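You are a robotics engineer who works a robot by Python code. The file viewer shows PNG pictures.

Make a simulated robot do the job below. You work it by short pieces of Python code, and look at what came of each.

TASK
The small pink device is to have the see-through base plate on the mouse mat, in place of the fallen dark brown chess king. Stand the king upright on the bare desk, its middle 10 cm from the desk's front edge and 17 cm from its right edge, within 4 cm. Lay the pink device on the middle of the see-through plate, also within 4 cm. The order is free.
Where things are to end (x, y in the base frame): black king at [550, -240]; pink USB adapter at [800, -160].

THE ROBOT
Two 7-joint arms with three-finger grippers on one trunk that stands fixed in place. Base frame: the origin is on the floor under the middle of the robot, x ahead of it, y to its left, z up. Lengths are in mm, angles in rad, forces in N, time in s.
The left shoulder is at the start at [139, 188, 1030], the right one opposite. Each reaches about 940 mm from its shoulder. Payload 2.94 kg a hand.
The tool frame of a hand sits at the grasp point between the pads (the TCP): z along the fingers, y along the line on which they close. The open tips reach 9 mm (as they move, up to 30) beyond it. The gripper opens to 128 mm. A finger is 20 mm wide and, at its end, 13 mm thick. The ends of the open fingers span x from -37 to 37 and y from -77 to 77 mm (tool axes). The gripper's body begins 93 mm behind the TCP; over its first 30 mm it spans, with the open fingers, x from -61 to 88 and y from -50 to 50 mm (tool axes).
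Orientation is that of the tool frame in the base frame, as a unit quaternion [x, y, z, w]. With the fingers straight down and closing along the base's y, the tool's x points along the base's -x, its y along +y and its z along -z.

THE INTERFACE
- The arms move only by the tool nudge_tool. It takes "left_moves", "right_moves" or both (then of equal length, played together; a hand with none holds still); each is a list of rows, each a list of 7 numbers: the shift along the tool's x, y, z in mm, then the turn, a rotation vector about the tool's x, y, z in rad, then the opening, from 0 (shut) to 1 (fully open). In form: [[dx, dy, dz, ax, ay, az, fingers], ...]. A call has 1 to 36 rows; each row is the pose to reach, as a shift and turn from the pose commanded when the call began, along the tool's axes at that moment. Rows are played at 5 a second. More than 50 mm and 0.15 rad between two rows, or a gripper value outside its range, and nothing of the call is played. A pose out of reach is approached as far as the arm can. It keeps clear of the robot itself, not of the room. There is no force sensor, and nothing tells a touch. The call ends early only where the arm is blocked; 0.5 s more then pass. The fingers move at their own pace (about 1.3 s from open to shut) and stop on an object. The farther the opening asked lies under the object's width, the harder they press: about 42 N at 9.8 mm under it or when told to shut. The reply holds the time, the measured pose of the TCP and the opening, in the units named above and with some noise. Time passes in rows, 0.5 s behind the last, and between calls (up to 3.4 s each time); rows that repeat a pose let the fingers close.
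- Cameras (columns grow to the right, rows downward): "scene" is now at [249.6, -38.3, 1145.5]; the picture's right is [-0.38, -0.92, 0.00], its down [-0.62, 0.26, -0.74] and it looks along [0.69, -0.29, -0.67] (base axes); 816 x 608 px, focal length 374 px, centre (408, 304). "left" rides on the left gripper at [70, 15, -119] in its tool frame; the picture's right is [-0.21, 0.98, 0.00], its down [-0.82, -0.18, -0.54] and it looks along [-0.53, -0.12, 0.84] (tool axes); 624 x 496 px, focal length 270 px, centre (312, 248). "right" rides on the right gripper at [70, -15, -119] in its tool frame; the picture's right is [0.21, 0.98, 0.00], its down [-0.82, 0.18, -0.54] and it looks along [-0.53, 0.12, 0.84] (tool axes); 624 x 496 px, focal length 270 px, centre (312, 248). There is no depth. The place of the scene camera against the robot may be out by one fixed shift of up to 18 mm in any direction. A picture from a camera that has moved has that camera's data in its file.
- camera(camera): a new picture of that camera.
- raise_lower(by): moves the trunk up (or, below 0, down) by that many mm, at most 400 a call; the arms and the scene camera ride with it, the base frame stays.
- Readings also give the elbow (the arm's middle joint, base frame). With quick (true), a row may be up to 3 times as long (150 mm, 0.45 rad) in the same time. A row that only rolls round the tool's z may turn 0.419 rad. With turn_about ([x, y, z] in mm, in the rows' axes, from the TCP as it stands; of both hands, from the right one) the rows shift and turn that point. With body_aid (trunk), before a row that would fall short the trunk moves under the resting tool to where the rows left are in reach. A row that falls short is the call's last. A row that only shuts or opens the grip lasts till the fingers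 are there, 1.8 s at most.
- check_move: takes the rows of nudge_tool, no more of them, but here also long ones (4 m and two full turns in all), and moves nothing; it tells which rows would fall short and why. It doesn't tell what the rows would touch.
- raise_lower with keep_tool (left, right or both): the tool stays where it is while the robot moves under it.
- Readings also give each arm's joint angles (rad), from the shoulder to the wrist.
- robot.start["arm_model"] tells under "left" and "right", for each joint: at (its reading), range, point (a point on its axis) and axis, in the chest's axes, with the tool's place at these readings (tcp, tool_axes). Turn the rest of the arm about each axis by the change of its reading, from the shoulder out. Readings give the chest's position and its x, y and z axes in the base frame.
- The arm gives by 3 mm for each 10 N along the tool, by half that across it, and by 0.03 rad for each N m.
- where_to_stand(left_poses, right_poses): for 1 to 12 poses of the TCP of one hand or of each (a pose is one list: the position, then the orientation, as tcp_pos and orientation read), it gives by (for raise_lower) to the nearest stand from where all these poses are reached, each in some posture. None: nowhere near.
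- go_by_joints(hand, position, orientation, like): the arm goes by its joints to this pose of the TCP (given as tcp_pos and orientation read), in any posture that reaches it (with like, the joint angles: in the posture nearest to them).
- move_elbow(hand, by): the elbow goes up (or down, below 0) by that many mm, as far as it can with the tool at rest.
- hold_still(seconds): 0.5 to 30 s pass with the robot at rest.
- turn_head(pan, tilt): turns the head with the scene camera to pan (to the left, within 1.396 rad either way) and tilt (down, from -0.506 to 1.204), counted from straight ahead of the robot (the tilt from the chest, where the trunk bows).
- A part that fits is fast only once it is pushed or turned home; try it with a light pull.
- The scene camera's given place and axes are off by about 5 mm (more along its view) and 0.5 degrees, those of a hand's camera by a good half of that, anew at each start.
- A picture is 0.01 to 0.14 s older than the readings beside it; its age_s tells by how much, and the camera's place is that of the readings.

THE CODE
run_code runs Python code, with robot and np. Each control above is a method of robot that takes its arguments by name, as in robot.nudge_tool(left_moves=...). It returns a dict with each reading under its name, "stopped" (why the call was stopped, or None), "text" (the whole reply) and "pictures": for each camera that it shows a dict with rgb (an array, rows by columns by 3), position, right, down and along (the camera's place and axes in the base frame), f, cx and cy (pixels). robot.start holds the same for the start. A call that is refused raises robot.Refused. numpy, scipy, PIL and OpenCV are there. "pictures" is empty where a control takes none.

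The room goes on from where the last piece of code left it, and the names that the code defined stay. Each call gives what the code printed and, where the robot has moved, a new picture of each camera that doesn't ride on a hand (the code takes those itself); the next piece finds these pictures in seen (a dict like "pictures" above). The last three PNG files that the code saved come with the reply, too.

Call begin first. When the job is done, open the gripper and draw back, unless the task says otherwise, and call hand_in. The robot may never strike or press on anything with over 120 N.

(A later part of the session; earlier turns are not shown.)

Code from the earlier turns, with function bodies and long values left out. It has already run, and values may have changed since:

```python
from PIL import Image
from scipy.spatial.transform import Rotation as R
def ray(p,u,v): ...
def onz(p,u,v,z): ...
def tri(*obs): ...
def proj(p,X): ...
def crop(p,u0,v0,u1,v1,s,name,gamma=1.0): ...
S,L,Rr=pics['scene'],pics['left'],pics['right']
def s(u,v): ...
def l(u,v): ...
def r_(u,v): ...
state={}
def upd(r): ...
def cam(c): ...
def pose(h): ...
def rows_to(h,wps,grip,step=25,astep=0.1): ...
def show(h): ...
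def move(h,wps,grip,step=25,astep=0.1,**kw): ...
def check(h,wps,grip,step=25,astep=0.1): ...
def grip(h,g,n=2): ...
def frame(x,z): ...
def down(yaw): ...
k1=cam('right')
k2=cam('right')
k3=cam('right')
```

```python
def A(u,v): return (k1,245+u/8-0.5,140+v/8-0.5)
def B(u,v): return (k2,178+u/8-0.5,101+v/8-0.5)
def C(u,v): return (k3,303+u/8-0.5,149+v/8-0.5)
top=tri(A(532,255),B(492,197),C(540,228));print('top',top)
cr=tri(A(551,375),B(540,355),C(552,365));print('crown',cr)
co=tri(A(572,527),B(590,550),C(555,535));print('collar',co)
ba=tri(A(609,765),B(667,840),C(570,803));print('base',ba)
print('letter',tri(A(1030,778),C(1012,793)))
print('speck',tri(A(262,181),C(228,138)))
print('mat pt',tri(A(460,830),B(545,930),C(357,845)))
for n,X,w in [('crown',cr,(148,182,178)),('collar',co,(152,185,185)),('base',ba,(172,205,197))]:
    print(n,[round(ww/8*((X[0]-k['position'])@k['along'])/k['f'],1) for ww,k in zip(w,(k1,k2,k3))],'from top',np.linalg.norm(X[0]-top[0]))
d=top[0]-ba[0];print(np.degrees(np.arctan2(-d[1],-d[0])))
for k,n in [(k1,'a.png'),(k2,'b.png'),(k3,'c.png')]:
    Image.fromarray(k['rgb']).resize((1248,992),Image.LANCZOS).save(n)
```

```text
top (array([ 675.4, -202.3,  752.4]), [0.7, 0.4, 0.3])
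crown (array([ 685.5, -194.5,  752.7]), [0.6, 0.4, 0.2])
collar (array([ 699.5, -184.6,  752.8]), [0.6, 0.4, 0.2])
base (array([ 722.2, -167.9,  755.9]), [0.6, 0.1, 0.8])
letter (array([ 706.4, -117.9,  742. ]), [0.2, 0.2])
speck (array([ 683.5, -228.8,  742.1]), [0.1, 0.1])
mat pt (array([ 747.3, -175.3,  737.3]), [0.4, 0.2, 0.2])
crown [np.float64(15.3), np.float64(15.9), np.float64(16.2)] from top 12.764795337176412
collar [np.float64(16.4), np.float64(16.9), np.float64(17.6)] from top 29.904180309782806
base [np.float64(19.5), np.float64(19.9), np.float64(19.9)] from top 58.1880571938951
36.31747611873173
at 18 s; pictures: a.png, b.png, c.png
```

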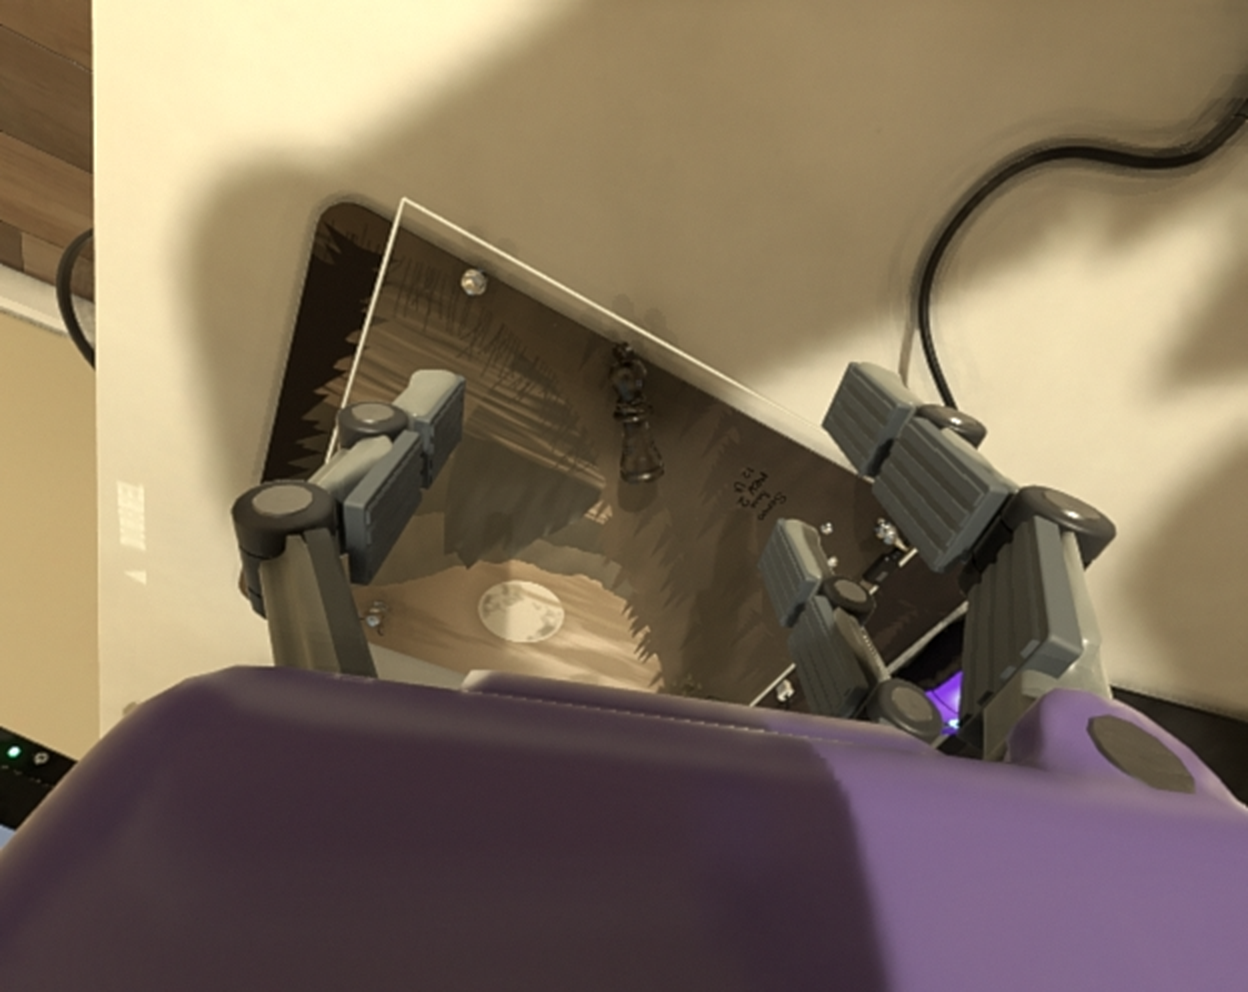

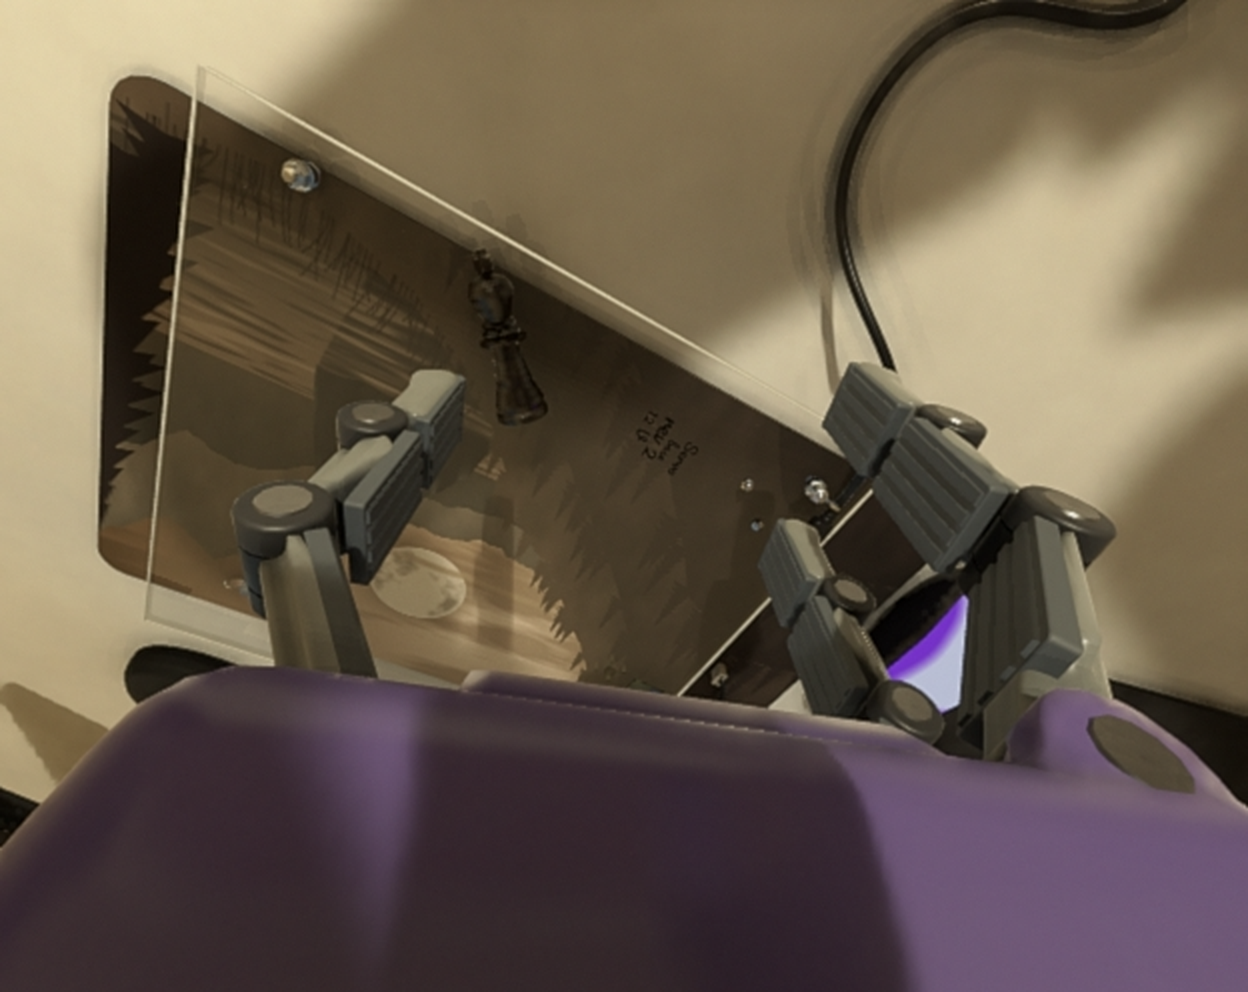

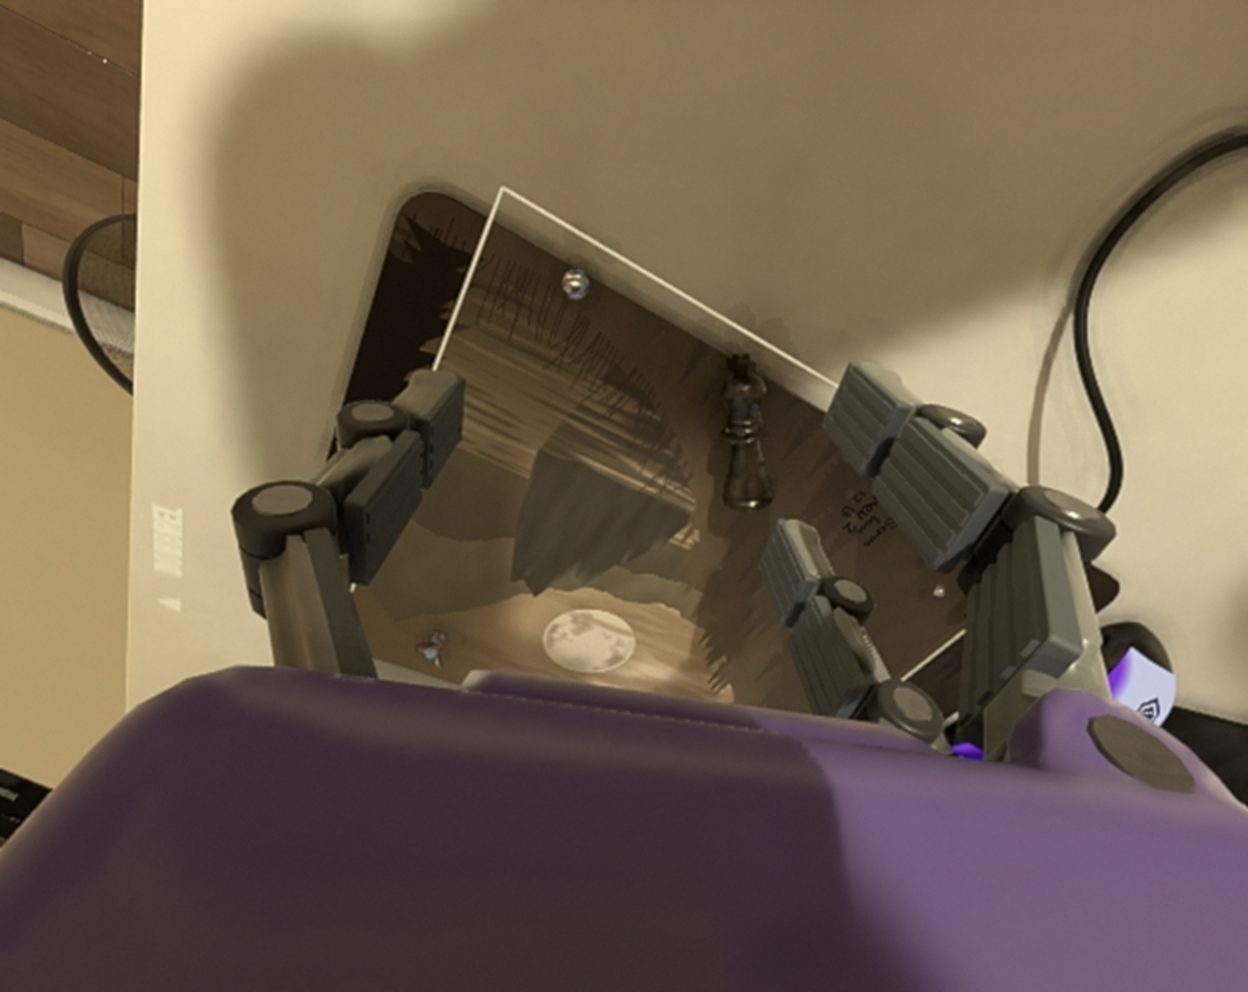

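```python
from scipy.optimize import least_squares
AM=robot.start['arm_model']
def chest():
    return np.array(state['chest position'],float),np.array(state['chest axes'],float).T
def fk(h,q,ch=None):
    m=AM[h];Rm=np.eye(3);t=np.zeros(3);pts=[]
    for i in range(7):
        ax=np.array(m['axis'][i]);ax/=np.linalg.norm(ax);p=np.array(m['point'][i])
        pts.append(Rm@p+t)
        Ri=R.from_rotvec(ax*(q[i]-m['at'][i])).as_matrix()
        t=t+Rm@(p-Ri@p);Rm=Rm@Ri
    c,Cx=ch or chest()
    return c+Cx@(Rm@np.array(m['tcp'])+t),R.from_matrix(Cx@Rm@np.array(m['tool_axes']).T),[c+Cx@p for p in pts]
p,Q,pts=fk('right',state['right_joint angles']);print(p,Q.as_matrix().round(3),np.round(pts));show('right')
def ik(h,P,Q,q0,w=0.5,ch=None):
    rg=np.array(AM[h]['range']);q0=np.clip(q0,rg[:,0]+0.051,rg[:,1]-0.051)
    def f(q):
        p,Qq,_=fk(h,q,ch);return np.r_[p-P,300*(Q.inv()*Qq).as_rotvec(),w*(q-q0)]
    s=least_squares(f,q0,bounds=(rg[:,0]+0.05,rg[:,1]-0.05),max_nfev=60)
    return s.x,np.linalg.norm(s.fun[:6])
rng=np.random.default_rng(0);rg=np.array(AM['right']['range'])
for name,P,Q in [('pick',[695,-188,770],down(36)),('put',[530,-240,775],frame([0,0,1],[1,0,-0.05]))]:
    print(name);out=[]
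    for i in range(25):
        q,e=ik('right',np.array(P),Q,rng.uniform(rg[:,0],rg[:,1]))
        if e<1: out.append((q.round(2).tolist(),fk('right',q)[2][3].round().tolist()))
    for o in sorted(out): print(o)
```

```text
[ 703.93283145 -233.07719429  820.22923517] [[-0.965 -0.262  0.004]
 [-0.262  0.965  0.008]
 [-0.006  0.007 -1.   ]] [[ 106. -126. 1010.]
 [ 140. -190. 1020.]
 [ 218. -266. 1022.]
 [ 423. -421. 1030.]
 [ 526. -378. 1039.]
 [ 703. -235. 1058.]
 [ 703. -235. 1003.]]
right [ 703.3 -234.7  819.3] x [-0.966 -0.258 -0.003] z [ 0.001  0.008 -1.   ] gap 102.2 q [1.976, 1.23, -1.121, 1.447, -1.557, 1.646, -2.728] elbow [420.8, -421.5, 1027.8] stopped None
pick
([1.6, 0.91, -0.51, 1.48, 1.13, -1.96, 0.06], [434.0, -368.0, 894.0])
([1.6, 0.91, -0.51, 1.48, 1.13, -1.96, 0.06], [434.0, -368.0, 894.0])
([1.6, 0.91, -0.51, 1.48, 1.13, -1.96, 0.06], [434.0, -368.0, 894.0])
([1.6, 0.91, -0.51, 1.48, 1.13, -1.96, 0.06], [434.0, -368.0, 894.0])
([1.61, 0.92, -0.53, 1.48, 1.15, -1.94, 0.07], [434.0, -371.0, 899.0])
([2.0, -0.21, 1.27, 1.5, 1.96, 1.9, 1.8], [432.0, -0.0, 910.0])
([2.28, -0.23, 1.71, 1.5, 1.68, 1.63, 1.73], [435.0, 26.0, 990.0])
([2.45, -0.19, 1.98, 1.5, -1.63, -1.46, -1.41], [436.0, 26.0, 1044.0])
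([2.74, 0.04, 2.52, 1.49, -2.05, -1.08, -1.3], [441.0, -20.0, 1154.0])
put
([-1.1, 2.41, 0.74, 2.39, -0.71, -1.77, -0.79], [347.0, -462.0, 1035.0])
at 18 s; pictures: none, as the robot has not moved
```

```python
move('right',[([620,-235,900],down(0))],1.0)
def PP(P,Q): return [float(x) for x in list(P)+list(Q.as_quat())]
Qput=frame([0,0,1],[1,0,-0.05])
print(robot.where_to_stand(right_poses=[PP([695,-188,770],down(36)),PP([530,-240,775],Qput)])['text'])
print(robot.where_to_stand(right_poses=[PP([530,-240,775],Qput)])['text'])
r=upd(robot.raise_lower(by=150));print(r['text'])
```

```text
right [ 620.7 -235.8  900. ] x [-1.    -0.002 -0.002] z [ 0.002  0.    -1.   ] gap 128.0 q [2.044, 1.415, -1.058, 1.752, -1.417, 1.759, -2.299] elbow [377.8, -462.0, 1071.2] stopped None
by: 0.0
by: 0.0
t: 21.7
left_tcp_pos: [579.2, 75.5, 1184.1]
left_orientation: [0.001, 1.0, -0.001, -0.001]
left_finger_gap: 128.1
left_joint angles: [2.206, 1.005, -0.976, 1.566, -1.321, 2.009, -1.991]
left_elbow: [427.9, 340.0, 1273.8]
right_tcp_pos: [620.3, -235.1, 1048.9]
right_orientation: [-0.002, 1.0, -0.001, 0.001]
right_finger_gap: 128.0
right_joint angles: [1.754, 1.241, -0.794, 1.63, -1.553, 1.899, -2.346]
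right_elbow: [374.3, -439.3, 1178.9]
trunk travel left (down, up): [-375.0, 172.0]
chest position: [60.1, -0.7, 1167.6]
chest axes: [[0.8613, 0.0, -0.5081], [0.0, 1.0, 0.0001], [0.5081, 0.0, 0.8613]]
head pan, tilt: [-0.393, 0.733]
at 22 s; pictures: scene
```

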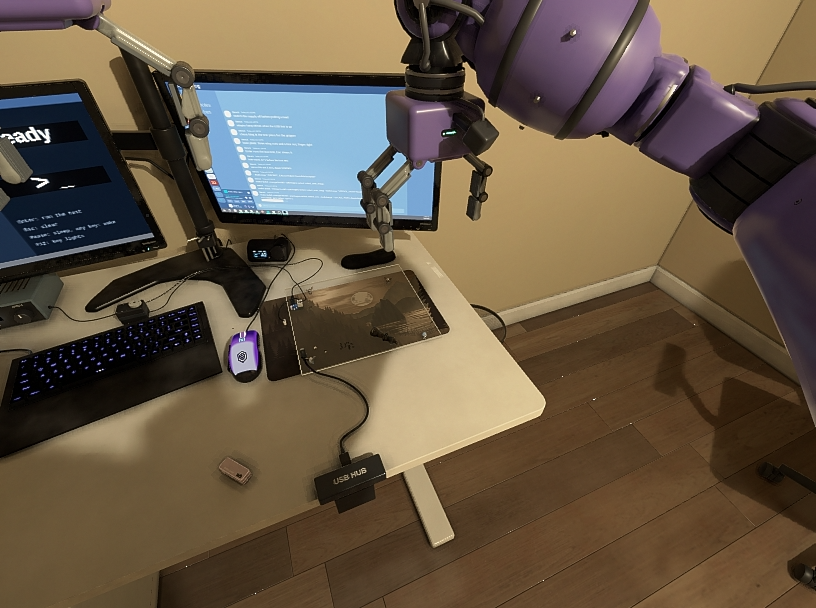

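```python
def sols(h,P,Q,n=40):
    out=[];rg=np.array(AM[h]['range'])
    for i in range(n):
        q,e=ik(h,np.array(P),Q,rng.uniform(rg[:,0],rg[:,1]))
        if e<1: out.append((q.round(2).tolist(),fk(h,q)[2][3].round().tolist()))
    for o in sorted(out): print(o)
print('pick');sols('right',[695,-188,770],down(36))
print('put');sols('right',[530,-240,775],Qput)
print('put x down');sols('right',[530,-240,775],frame([0,0,-1],[1,0,-0.05]),20)
```

```text
pick
([1.26, 0.38, 0.01, 1.21, -2.81, 1.92, 2.72], [374.0, -246.0, 921.0])
([1.27, 0.31, 0.12, 1.21, 0.19, -1.94, -0.5], [373.0, -224.0, 915.0])
([1.27, 0.46, -0.12, 1.21, 0.49, -1.88, -0.33], [377.0, -271.0, 931.0])
([1.28, 0.53, -0.23, 1.21, 0.61, -1.84, -0.26], [380.0, -290.0, 942.0])
([1.3, 0.59, -0.33, 1.21, 0.71, -1.8, -0.21], [383.0, -305.0, 953.0])
([1.3, 0.61, -0.36, 1.21, -2.39, 1.79, 2.95], [385.0, -310.0, 958.0])
([1.31, 0.63, -0.39, 1.21, 0.78, -1.78, -0.18], [386.0, -314.0, 962.0])
([1.34, 0.07, 0.52, 1.21, -0.28, -1.93, -0.79], [373.0, -145.0, 918.0])
([1.35, 0.7, -0.53, 1.21, 0.9, -1.71, -0.12], [391.0, -331.0, 980.0])
([1.36, 0.05, 0.56, 1.21, 2.81, 1.92, 2.33], [373.0, -137.0, 921.0])
([1.4, -0.02, 0.7, 1.22, 2.67, 1.89, 2.24], [375.0, -113.0, 930.0])
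([1.6, -0.17, 1.13, 1.23, 2.27, 1.73, 2.03], [387.0, -54.0, 976.0])
([1.6, -0.17, 1.14, 1.23, 2.27, 1.72, 2.03], [387.0, -54.0, 976.0])
([1.63, -0.18, 1.2, 1.23, 2.22, 1.7, 2.01], [389.0, -47.0, 985.0])
([1.9, 0.96, -1.7, 1.23, 1.72, -1.12, 0.04], [436.0, -352.0, 1150.0])
([1.99, -0.19, 1.87, 1.23, 1.76, 1.37, 1.86], [416.0, -14.0, 1081.0])
([2.21, -0.06, 2.34, 1.22, 1.4, 1.1, 1.86], [437.0, -29.0, 1157.0])
([2.25, 0.78, -2.45, 1.22, -0.76, 0.77, 2.95], [460.0, -275.0, 1234.0])
([2.25, 0.78, -2.45, 1.22, -0.76, 0.77, 2.95], [460.0, -275.0, 1234.0])
([2.25, 0.78, -2.45, 1.22, -0.76, 0.77, 2.95], [460.0, -275.0, 1234.0])
([2.27, 0.75, -2.52, 1.22, -0.68, 0.75, 2.91], [461.0, -265.0, 1238.0])
([2.27, 0.75, -2.52, 1.22, -0.68, 0.75, 2.91], [461.0, -265.0, 1238.0])
put
([0.1, 0.09, 0.09, 2.01, -2.81, 0.06, -0.23], [-44.0, -232.0, 814.0])
([0.1, 0.09, 0.09, 2.01, 0.29, -0.06, 2.95], [-44.0, -233.0, 814.0])
([0.1, 0.09, 0.09, 2.01, 0.29, -0.06, 2.95], [-44.0, -233.0, 814.0])
([0.1, 0.11, 0.07, 2.01, -0.07, -0.06, -2.95], [-44.0, -240.0, 815.0])
([0.1, 0.11, 0.07, 2.01, -0.07, -0.06, -2.95], [-44.0, -240.0, 815.0])
([0.1, 0.11, 0.07, 2.01, -0.07, -0.06, -2.95], [-44.0, -240.0, 815.0])
([0.11, 0.04, 0.12, 2.01, 0.82, -0.09, 2.39], [-43.0, -217.0, 813.0])
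([0.11, 0.07, 0.1, 2.01, -2.57, 0.07, -0.48], [-44.0, -226.0, 813.0])
([0.12, -0.05, 0.19, 2.01, -1.97, 0.17, -1.16], [-40.0, -186.0, 811.0])
([0.14, 0.56, -0.26, 2.01, 1.84, 0.49, 1.71], [-6.0, -384.0, 853.0])
([0.15, -0.15, 0.27, 2.01, -1.87, 0.28, -1.32], [-33.0, -152.0, 812.0])
([0.15, -0.15, 0.28, 2.01, -1.87, 0.28, -1.33], [-32.0, -150.0, 812.0])
([0.15, 0.57, -0.27, 2.01, -1.3, -0.5, -1.42], [-4.0, -387.0, 854.0])
([0.17, -0.23, 0.35, 2.02, 1.3, -0.37, 1.74], [-23.0, -124.0, 814.0])
([0.2, 0.72, -0.41, 2.02, -1.28, -0.66, -1.34], [26.0, -427.0, 876.0])
([0.23, -0.35, 0.47, 2.02, -1.84, 0.5, -1.49], [-5.0, -83.0, 820.0])
([0.23, -0.35, 0.48, 2.02, 1.3, -0.5, 1.65], [-5.0, -83.0, 820.0])
([0.23, -0.35, 0.48, 2.02, 1.3, -0.5, 1.65], [-5.0, -83.0, 820.0])
([0.41, 1.01, -0.77, 2.03, -1.19, -1.02, -1.17], [112.0, -486.0, 931.0])
([0.42, 1.02, -0.78, 2.03, 1.95, 1.02, 1.97], [115.0, -487.0, 932.0])
([0.57, 1.11, -1.0, 2.03, 2.0, 1.17, 2.04], [158.0, -498.0, 957.0])
([0.67, 1.16, -1.13, 2.04, -1.11, -1.25, -1.06], [184.0, -501.0, 972.0])
([0.77, 1.18, -1.26, 2.04, -1.08, -1.32, -1.02], [205.0, -500.0, 983.0])
([1.15, 1.2, -1.75, 2.04, -0.97, -1.56, -0.88], [283.0, -481.0, 1022.0])
([1.6, 1.02, -2.35, 2.03, -0.74, -1.87, -0.61], [382.0, -411.0, 1064.0])
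([1.7, 0.92, -2.52, 2.02, -0.62, -1.96, -0.49], [410.0, -375.0, 1073.0])
([1.7, 0.92, -2.52, 2.02, -0.62, -1.96, -0.49], [410.0, -375.0, 1073.0])
put x down
([0.1, 0.07, 0.1, 2.01, 0.53, -0.07, -0.44], [-44.0, -227.0, 814.0])
([0.11, 0.05, 0.12, 2.01, 0.79, -0.09, -0.71], [-44.0, -219.0, 813.0])
([0.17, 0.66, -0.35, 2.02, 1.85, 0.59, -1.37], [13.0, -412.0, 866.0])
([0.19, 0.7, -0.38, 2.02, -1.28, -0.63, 1.79], [20.0, -421.0, 872.0])
([0.36, 0.96, -0.69, 2.03, -1.21, -0.95, 1.94], [93.0, -478.0, 919.0])
([0.66, 1.15, -1.12, 2.04, -1.11, -1.24, 2.08], [181.0, -500.0, 970.0])
([0.94, 1.21, -1.48, 2.04, 2.11, 1.43, -0.96], [241.0, -495.0, 1002.0])
([1.47, 1.1, -2.17, 2.03, 2.31, 1.77, -0.71], [351.0, -440.0, 1052.0])
at 22 s; pictures: none, as the robot has not moved
```

```python
move('right',[([470,-230,1100],down(0))],1.0)
fg={}
for g in [1.0,0.5,0.35,0.27,0.2,0.13]:
    grip('right',g,3)
    fg[g]=(cam('right'),cam('scene'),pose('right'),state['right_finger_gap'])
ims=[];ims2=[]
for g,(a,sa,(p,Q),gap) in fg.items():
    ims.append(a['rgb'][150:330,150:480])
    c=proj(sa,p).astype(int);print(c)
    ims2.append(sa['rgb'][c[1]-80:c[1]+60,c[0]-100:c[0]+100])
    
t=np.vstack([np.hstack(ims[i:i+2]) for i in (0,2,4)]);Image.fromarray(t).resize((t.shape[1]*3,t.shape[0]*3),Image.BICUBIC).save('a.png')
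t=np.vstack([np.hstack(ims2[i:i+2]) for i in (0,2,4)]);Image.fromarray(t).resize((t.shape[1]*4,t.shape[0]*4),Image.BICUBIC).save('b.png')
```

```text
right [ 469.7 -230.4 1101.5] x [-1.    -0.004 -0.006] z [ 0.006 -0.002 -1.   ] gap 128.0 q [1.838, 1.562, -0.794, 2.114, -1.21, 1.841, -2.063] elbow [294.1, -499.4, 1241.1] stopped None
right [ 470.  -230.5 1101.3] x [-1.    -0.002  0.002] z [-0.002  0.002 -1.   ] gap 128.0 q [1.836, 1.56, -0.796, 2.107, -1.204, 1.843, -2.066] elbow [292.8, -500.9, 1236.4] stopped None
right [ 470.  -230.4 1101.3] x [-1.    -0.002  0.002] z [-0.002  0.002 -1.   ] gap 63.6 q [1.836, 1.56, -0.796, 2.107, -1.204, 1.843, -2.066] elbow [292.8, -500.9, 1236.4] stopped None
right [ 470.  -230.4 1101.3] x [-1.    -0.002  0.002] z [-0.002  0.002 -1.   ] gap 44.9 q [1.836, 1.56, -0.796, 2.107, -1.204, 1.843, -2.066] elbow [292.8, -500.9, 1236.4] stopped None
right [ 470.  -230.4 1101.3] x [-1.    -0.002  0.002] z [-0.002  0.002 -1.   ] gap 34.8 q [1.836, 1.56, -0.796, 2.107, -1.204, 1.843, -2.066] elbow [292.8, -500.9, 1236.4] stopped None
right [ 470.  -230.4 1101.3] x [-1.    -0.002  0.002] z [-0.002  0.002 -1.   ] gap 25.6 q [1.836, 1.56, -0.796, 2.107, -1.204, 1.843, -2.066] elbow [292.8, -500.9, 1236.4] stopped None
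right [ 470.  -230.4 1101.3] x [-1.    -0.002  0.002] z [-0.002  0.002 -1.   ] gap 16.7 q [1.836, 1.56, -0.796, 2.107, -1.204, 1.843, -2.066] elbow [292.8, -500.9, 1236.4] stopped None
[488 236]
[488 236]
[488 236]
[488 236]
[488 236]
[488 236]
at 31 s; pictures: scene, a.png, b.png
```

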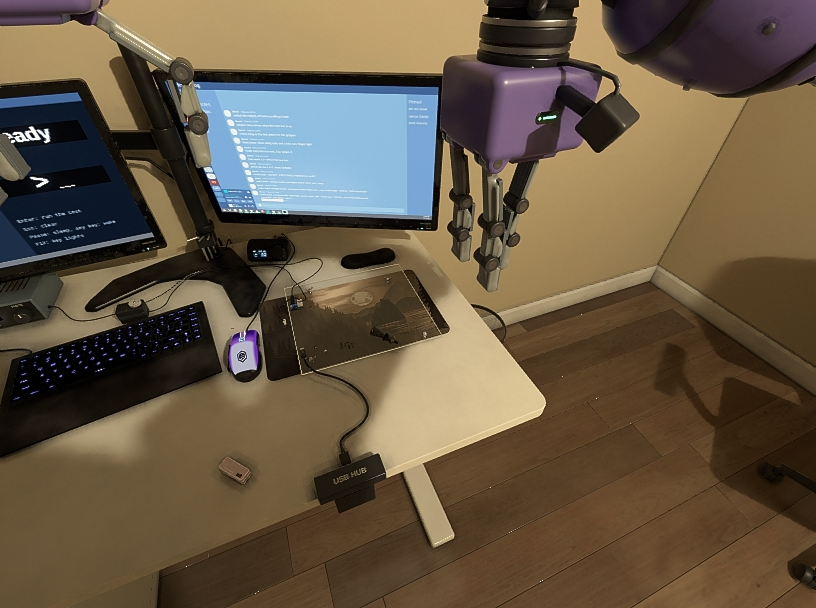

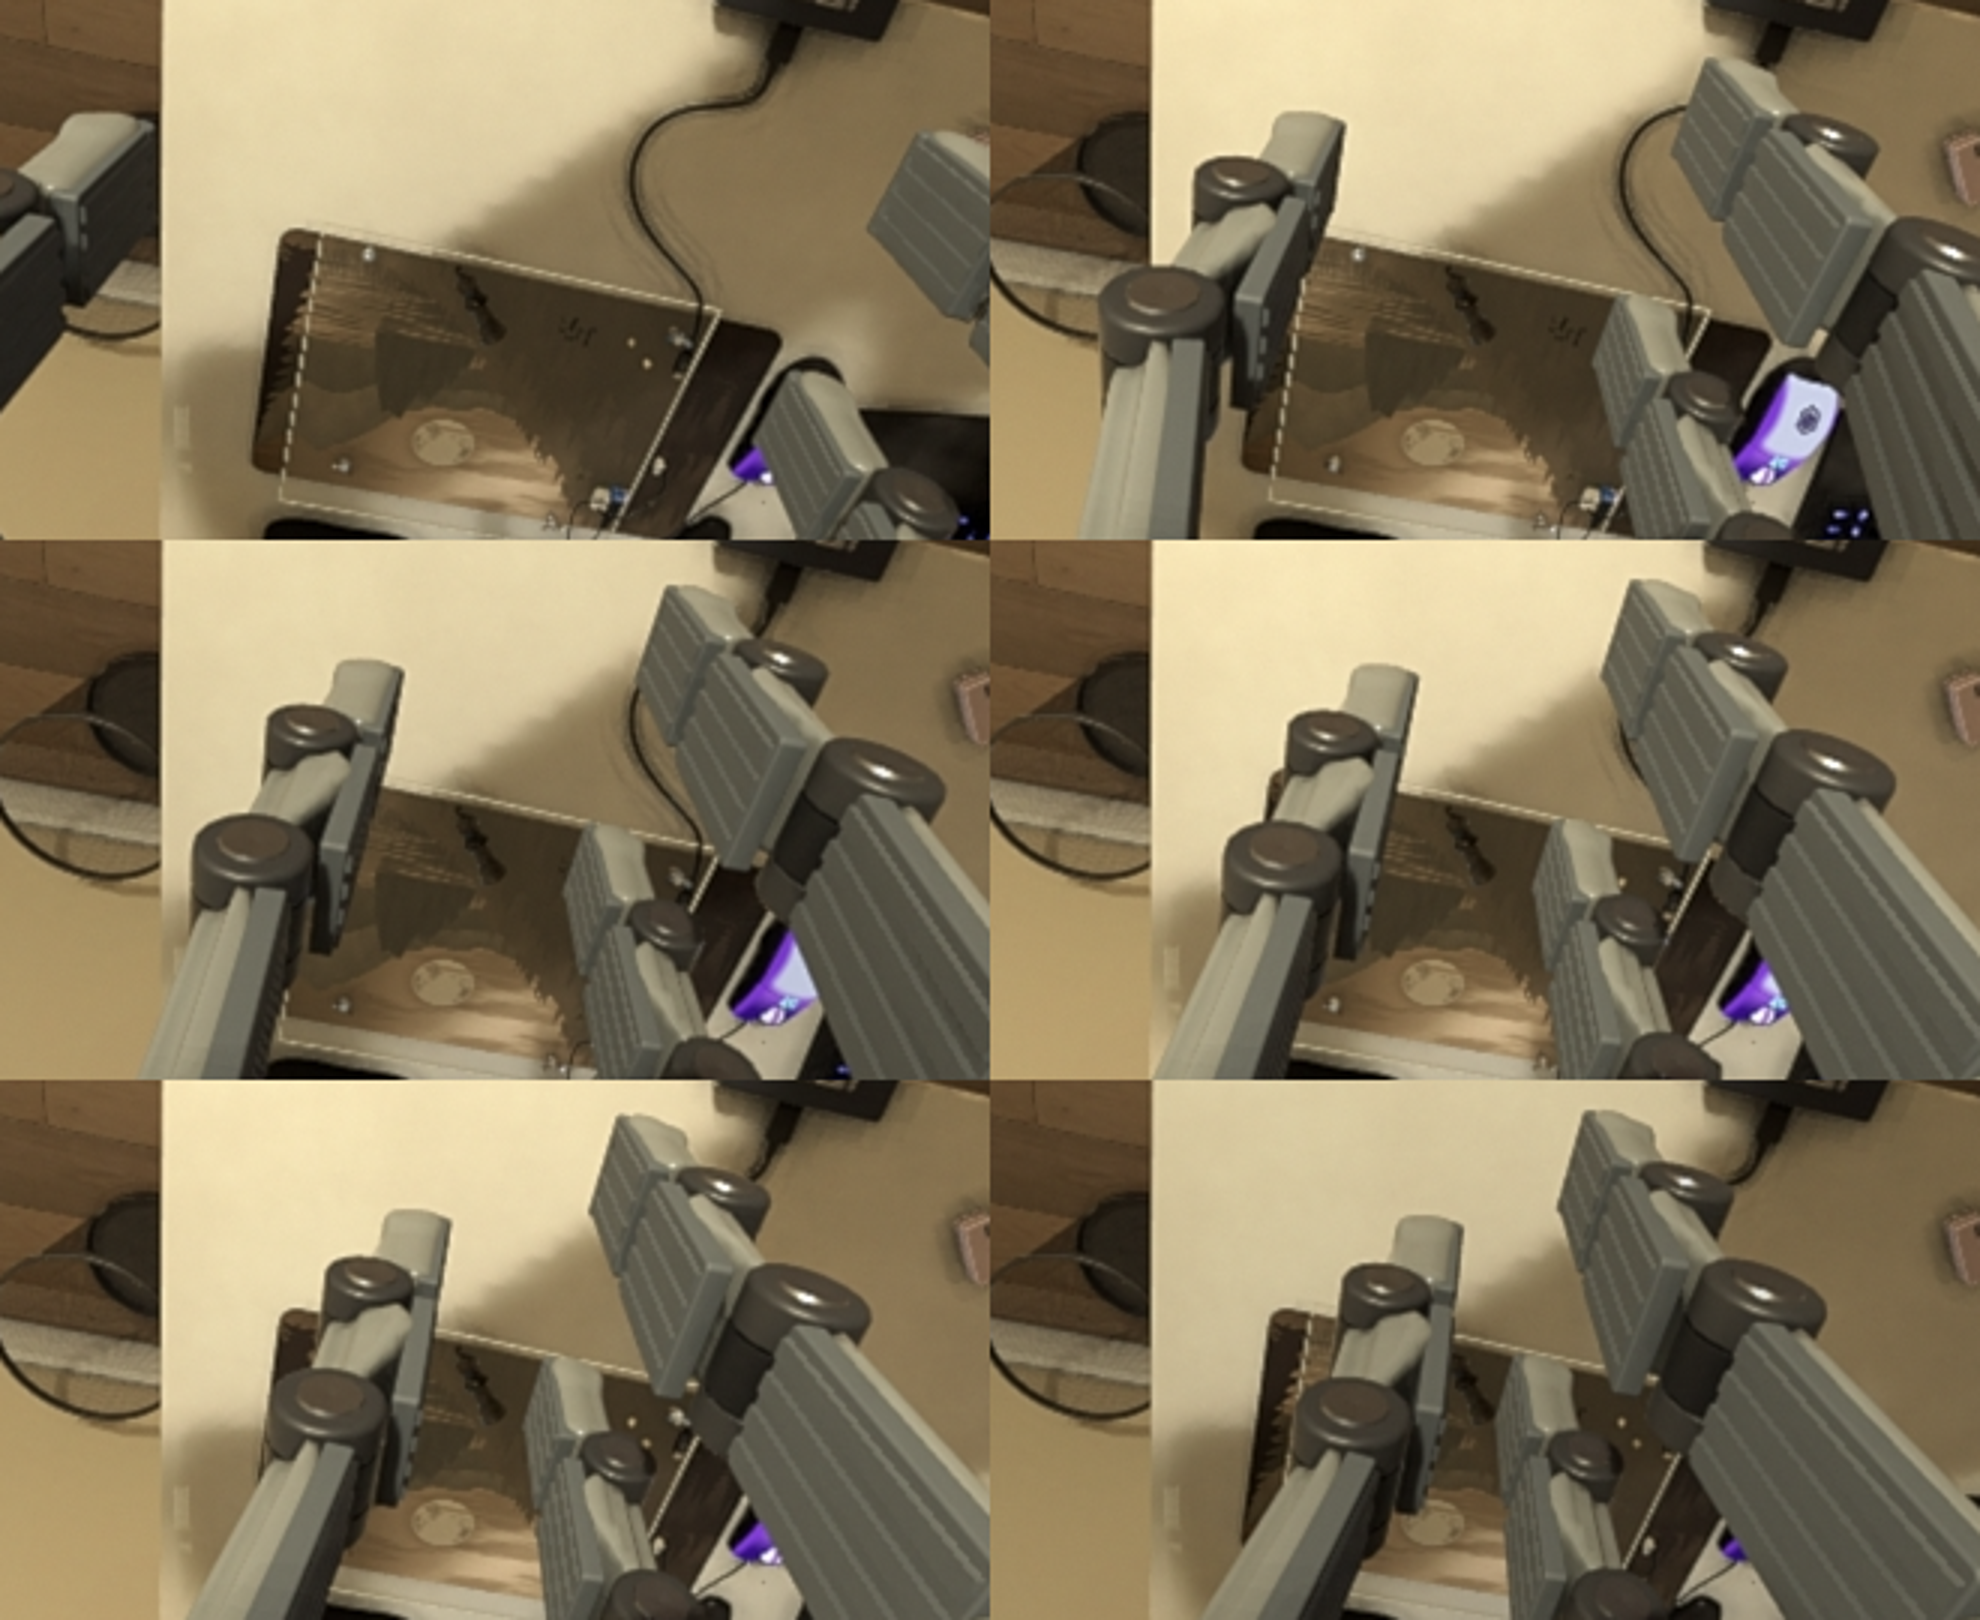

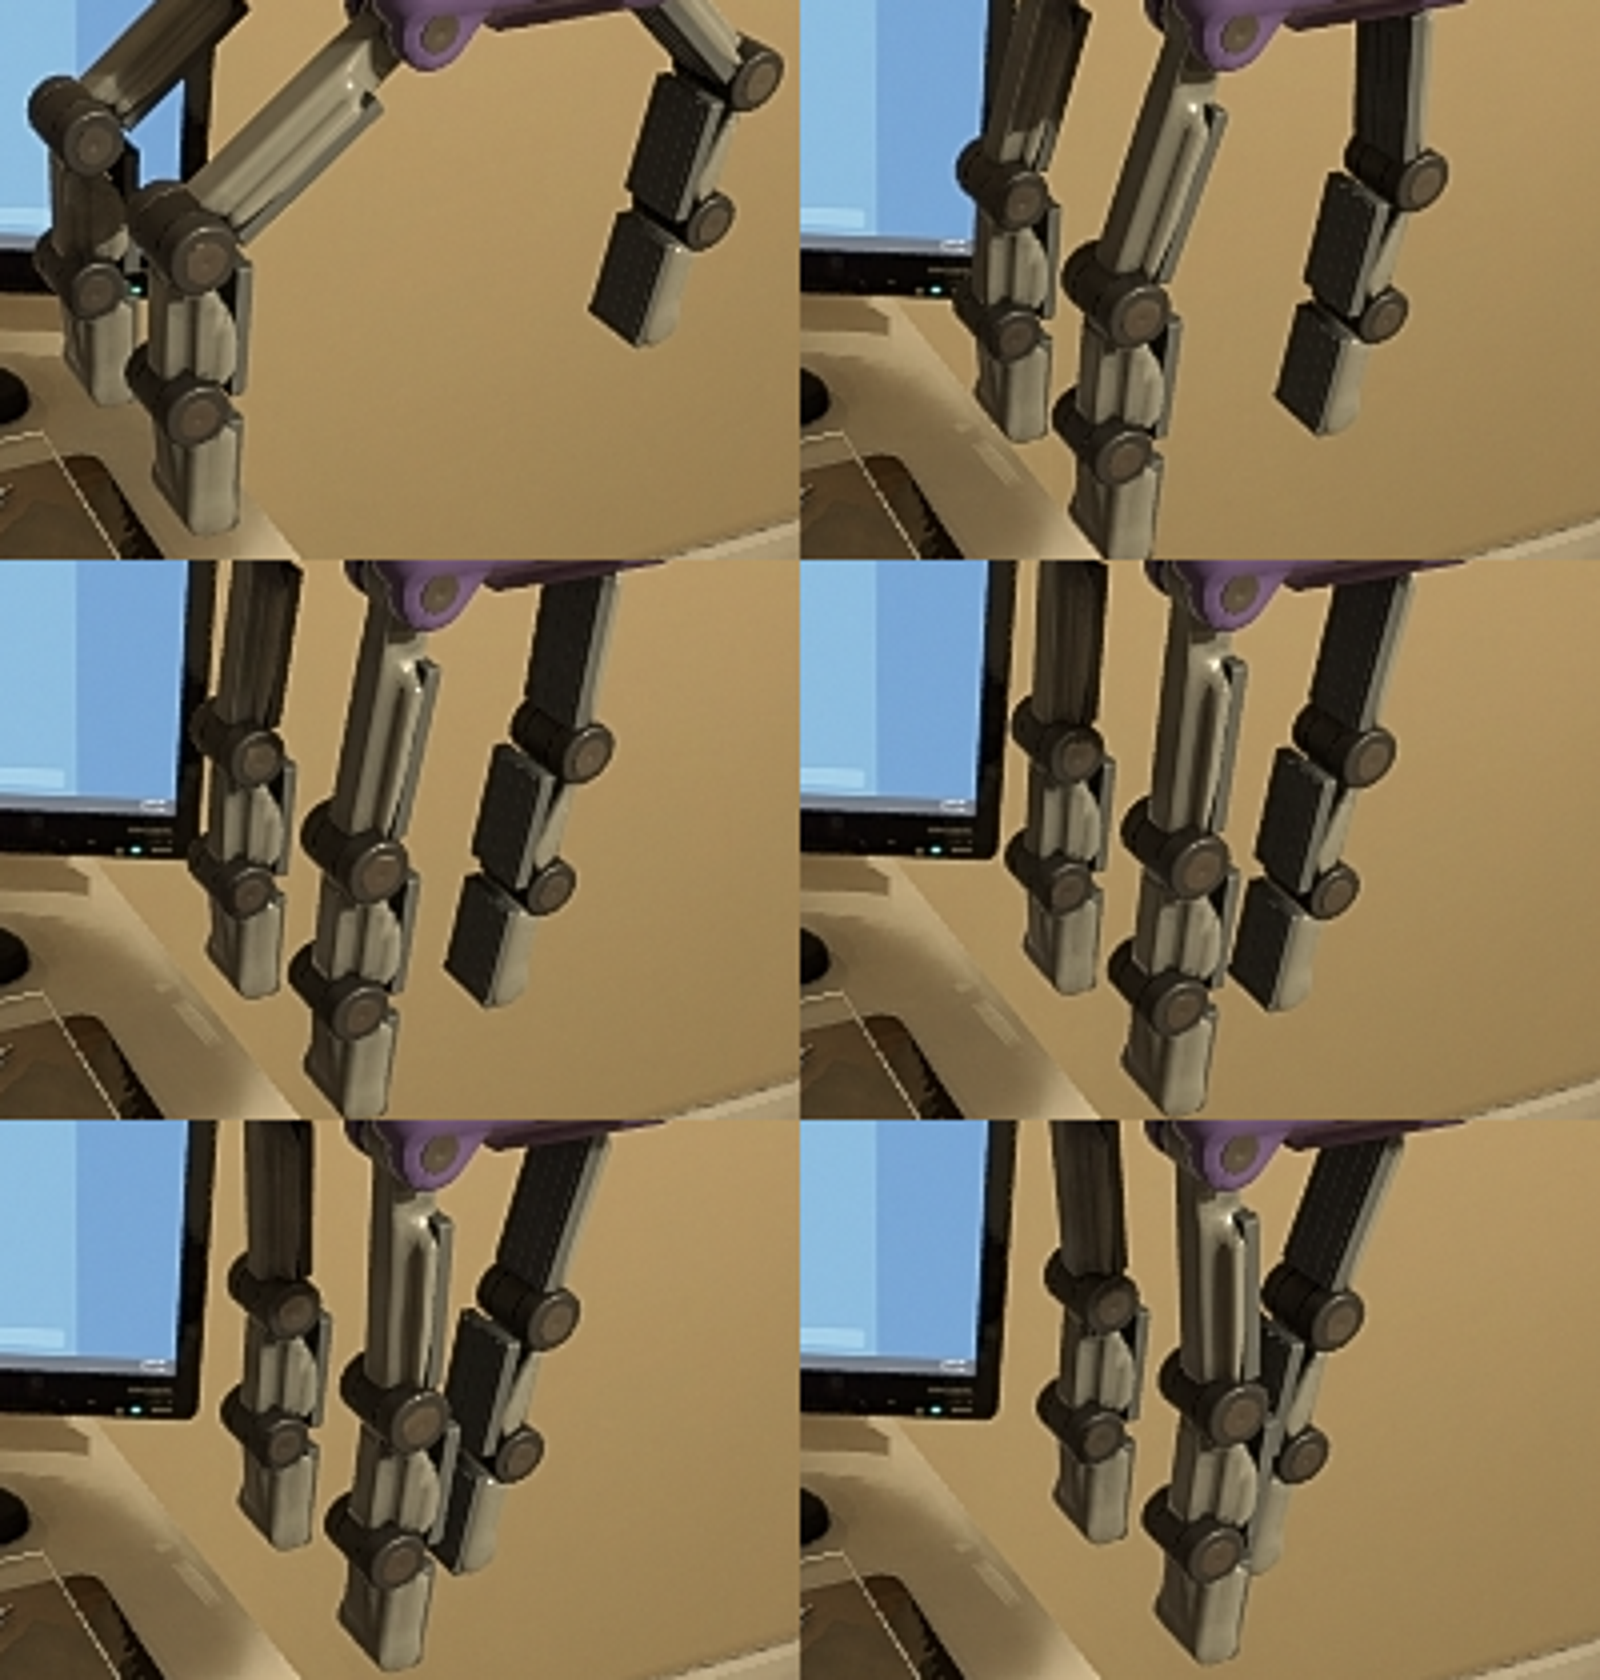

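```python
def toolcam(p,ps):
    P,Q=ps;Qi=Q.inv();d=dict(p)
    d['position']=Qi.apply(p['position']-P)
    for k in('right','down','along'): d[k]=Qi.apply(p[k])
    return d
def onplane(p,u,v,i,val):
    o,d=ray(p,u,v);return o+d*(val-o[i])/d[i]
obs={1.0:[(918,130),(867,231),(787,372),(756,428),(155,125)],0.5:[(1708,60),(1672,152),(1617,297),(1592,360),(1345,120)],
0.35:[(667,587),(636,676),(587,826),(563,888),(404,668)],0.27:[(1630,582),(1602,670),(1554,820),(1533,885),(1419,672)],
0.2:[(617,1116),(590,1207),(541,1358),(523,1420),(451,1217)],0.13:[(1585,1112),(1557,1205),(1512,1356),(1494,1417),(1463,1224)]}
for g,o in obs.items():
    a,sa,ps,gap=fg[g];tc=toolcam(a,ps)
    print(gap,[onplane(tc,150+(U%990)/3-.5,150+(V%540)/3-.5,0,x).round(1).tolist() for (U,V),x in zip(o,(37,17,-17,-37,10))])
print(tc['position'])
so={1.0:[(588,308),(638,347)],0.5:[(1275,395),(1320,435)],0.35:[(444,968),(488,1008)],0.27:[(1228,971),(1272,1011)]}
for g,o in so.items():
    a,sa,ps,gap=fg[g];tc=toolcam(sa,ps)
    print(gap,[onplane(tc,388+(U%800)/4-.5,156+(V%560)/4-.5,1,-gap/2).round(1).tolist() for (U,V) in o])
```

```text
128.0 [[37.0, 66.4, 8.2], [17.0, 68.1, 10.3], [-17.0, 68.0, 11.7], [-37.0, 71.2, 17.4], [10.0, -57.3, 10.1]]
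63.6 [[37.0, 35.9, 25.6], [17.0, 37.5, 31.3], [-17.0, 36.7, 29.6], [-37.0, 37.4, 33.0], [10.0, -26.5, 30.5]]
44.9 [[37.0, 26.5, 26.6], [17.0, 28.5, 34.8], [-17.0, 27.8, 31.0], [-37.0, 28.1, 34.9], [10.0, -17.1, 31.5]]
34.8 [[37.0, 21.3, 25.8], [17.0, 23.6, 35.3], [-17.0, 22.6, 31.7], [-37.0, 23.2, 34.6], [10.0, -12.2, 32.1]]
25.6 [[37.0, 17.1, 26.3], [17.0, 18.9, 34.3], [-17.0, 17.4, 30.7], [-37.0, 18.4, 35.2], [10.0, -7.8, 31.8]]
16.7 [[37.0, 13.0, 25.6], [17.0, 14.0, 32.6], [-17.0, 13.1, 30.0], [-37.0, 13.8, 35.0], [10.0, -3.3, 30.6]]
[  69.6663104   -13.52204533 -119.38835573]
128.0 [[-7.7, -64.0, 14.3], [13.0, -64.0, 14.3]]
63.6 [[-6.5, -31.8, 32.8], [13.8, -31.8, 32.3]]
44.9 [[-6.5, -22.4, 34.5], [13.8, -22.4, 33.9]]
34.8 [[-6.4, -17.4, 34.1], [13.9, -17.4, 33.3]]
at 31 s; pictures: none, as the robot has not moved
```

```python
P=np.array([600,-300,980]);Qm=frame([0,0,1],[1,0.0,-0.1])
q,e=ik('right',P,Qm,np.array([0.8,1.1,-0.9,2.1,-1.0,-1.0,-1.1]));print(q.round(2),e,fk('right',q)[2][3])
q0=np.array(state['right_joint angles'])
for t in np.linspace(0,1,11):
    p,Q,pts=fk('right',q0+(q-q0)*t);print(p.round(),Q.as_matrix()[:,2].round(2),pts[3].round(),pts[5].round())
```

```text
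[ 0.65  1.62 -0.64  2.35 -0.51 -1.04 -1.19] 0.003640558437812442 [ 182.98538186 -550.77408128 1139.66891169]
[ 469. -230. 1101.] [-0.  0. -1.] [ 292. -499. 1239.] [ 470. -230. 1339.]
[ 472. -173. 1070.] [-0.02  0.26 -0.96] [ 288. -505. 1223.] [ 476. -236. 1300.]
[ 475. -122. 1055.] [-0.02  0.5  -0.86] [ 281. -511. 1208.] [ 479. -242. 1260.]
[ 483.  -82. 1052.] [ 0.03  0.7  -0.71] [ 272. -517. 1194.] [ 476. -249. 1221.]
[ 501.  -57. 1057.] [ 0.13  0.84 -0.53] [ 263. -522. 1181.] [ 470. -257. 1184.]
[ 526.  -51. 1064.] [ 0.28  0.89 -0.35] [ 251. -528. 1170.] [ 461. -264. 1148.]
[ 557.  -66. 1066.] [ 0.46  0.86 -0.2 ] [ 239. -533. 1161.] [ 447. -272. 1114.]
[ 587. -102. 1058.] [ 0.66  0.75 -0.1 ] [ 226. -538. 1153.] [ 430. -279. 1082.]
[ 609. -156. 1040.] [ 0.83  0.55 -0.05] [ 212. -543. 1147.] [ 410. -286. 1053.]
[ 615. -224. 1013.] [ 0.95  0.29 -0.06] [ 198. -547. 1142.] [ 388. -293. 1027.]
[ 600. -300.  980.] [ 1.  -0.  -0.1] [ 183. -551. 1140.] [ 363. -300. 1004.]
at 31 s; pictures: none, as the robot has not moved
```

```python
check('left',[([520,250,1150],down(0))],1.0)
move('left',[([520,250,1150],down(0))],1.0)
try:
    r=upd(robot.go_by_joints(hand='right',position=P.tolist(),orientation=Qm.as_quat().tolist(),like=q.tolist()));print(r['text'])
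except robot.Refused as e: print('refused',e)
```

```text
every row is in reach
left [ 520.   251.2 1147.7] x [-1.     0.002 -0.   ] z [-0.    -0.004 -1.   ] gap 128.1 q [2.231, 1.562, -1.211, 1.88, -1.178, 1.827, -2.255] elbow [293.5, 486.9, 1288.3] stopped None
t: 36.7
left_tcp_pos: [520.2, 250.9, 1147.8]
left_orientation: [0.001, 1.0, -0.001, -0.001]
left_finger_gap: 128.1
left_joint angles: [2.218, 1.56, -1.206, 1.881, -1.182, 1.827, -2.253]
left_elbow: [297.8, 480.7, 1289.3]
right_tcp_pos: [599.5, -300.2, 978.8]
right_orientation: [0.742, 0.002, 0.671, 0.001]
right_finger_gap: 16.7
right_joint angles: [0.618, 1.597, -0.609, 2.347, -0.52, -1.03, -1.206]
right_elbow: [181.1, -550.7, 1134.3]
trunk travel left (down, up): [-375.0, 172.0]
chest position: [60.4, 0.0, 1169.8]
chest axes: [[0.8626, 0.0, -0.506], [0.0, 1.0, 0.0001], [0.506, -0.0001, 0.8626]]
head pan, tilt: [-0.393, 0.733]
at 37 s; pictures: scene
```

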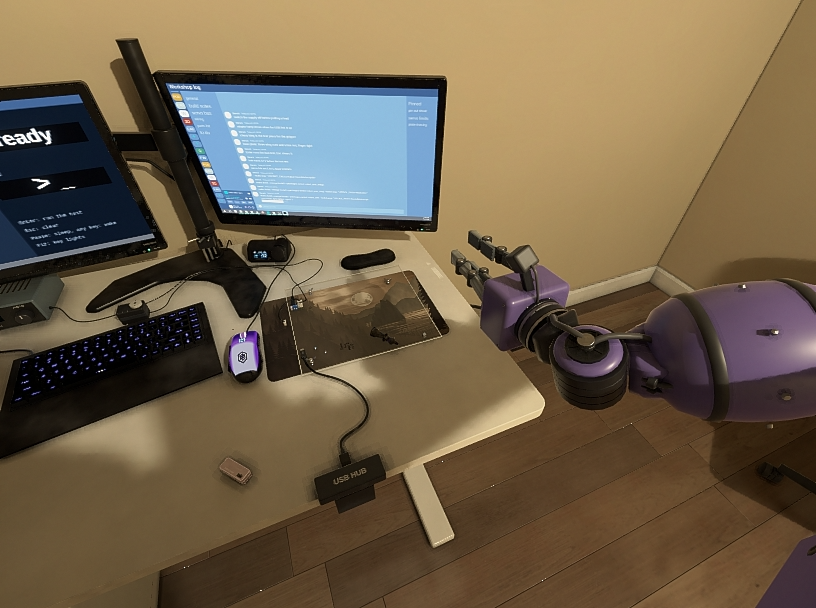

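```python
check('right',[([525,-240,900],Qput),([525,-240,772],Qput)],0.27)
def jpath(h,q1,n=8):
    q0=np.array(state[h+'_joint angles']);w=[]
    for t in np.linspace(0,1,n+1)[1:]:
        p,Q,pts=fk(h,q0+(q1-q0)*t);w.append((p,Q));print(p.round(),Q.as_matrix()[:,2].round(2),pts[3].round(),pts[5].round())
    return w
q1,e=ik('right',np.array([660,-200,880]),down(36),np.array([1.5,1.0,-0.7,1.4,1.1,-1.7,0]));print(q1.round(2),e)
w=jpath('right',q1)
print(len(rows_to('right',w,0.3,35,0.13)))
check('right',w+[([695,-188,777],down(36))],0.3,45,0.145)
```

```text
every row is in reach
[ 1.46  0.96 -0.68  1.49  1.23 -1.78  0.09] 0.00022864516671392693
[ 634. -345.  963.] [ 0.97 -0.19 -0.18] [ 197. -544. 1110.] [ 404. -300. 1004.]
[ 658. -377.  939.] [ 0.89 -0.34 -0.3 ] [ 219. -533. 1089.] [ 446. -296. 1010.]
[ 674. -391.  912.] [ 0.79 -0.43 -0.45] [ 244. -519. 1071.] [ 486. -289. 1019.]
[ 682. -385.  886.] [ 0.66 -0.44 -0.61] [ 273. -501. 1058.] [ 526. -279. 1032.]
[ 684. -359.  866.] [ 0.51 -0.39 -0.77] [ 302. -479. 1049.] [ 563. -265. 1048.]
[ 682. -316.  856.] [ 0.35 -0.29 -0.89] [ 333. -454. 1047.] [ 599. -247. 1068.]
[ 673. -261.  860.] [ 0.18 -0.15 -0.97] [ 363. -425. 1049.] [ 631. -225. 1091.]
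[ 660. -200.  880.] [-0. -0. -1.] [ 391. -394. 1058.] [ 660. -200. 1118.]
24
every row is in reach
at 37 s; pictures: scene
```

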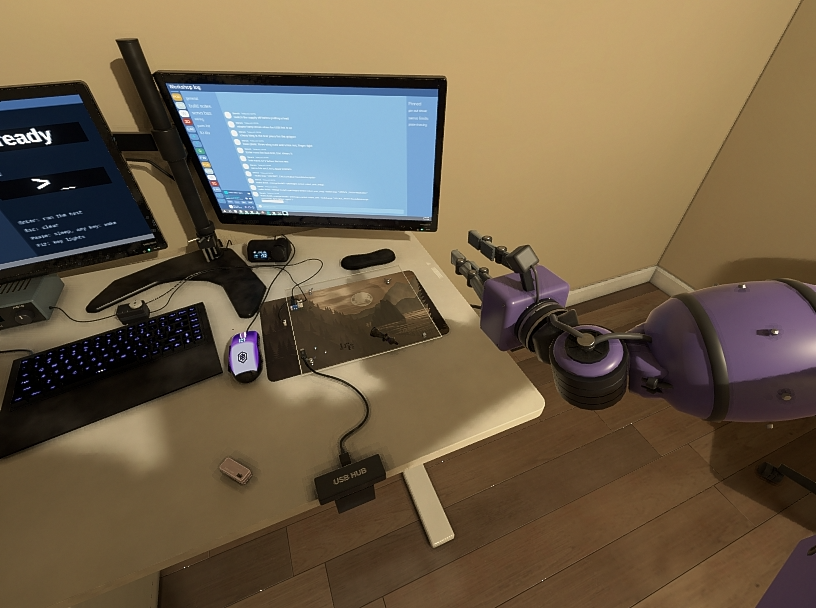

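```python
w2=[(p+np.array([0,0,30*min(1,(i+1)/3)]),Q) for i,(p,Q) in enumerate(w)]
move('right',w2+[([695,-188,850],down(36))],0.35,30,0.12)
robot.hold_still(seconds=0.5)
k4=cam('right');show('right')
Image.fromarray(k4['rgb']).resize((1248,992),Image.LANCZOS).save('r.png')
```

```text
right [ 696.6 -187.2  850.5] x [-0.81  -0.586  0.001] z [-0.003  0.003 -1.   ] gap 45.0 q [1.482, 0.836, -0.649, 1.302, 1.112, -1.77, -0.016] elbow [407.5, -355.9, 1036.9] stopped None
right [ 696.6 -187.2  850.5] x [-0.81  -0.586  0.001] z [-0.003  0.003 -1.   ] gap 45.0 q [1.482, 0.836, -0.649, 1.302, 1.112, -1.77, -0.016] elbow [407.5, -355.9, 1036.9] stopped None
at 44 s; pictures: scene, r.png
```

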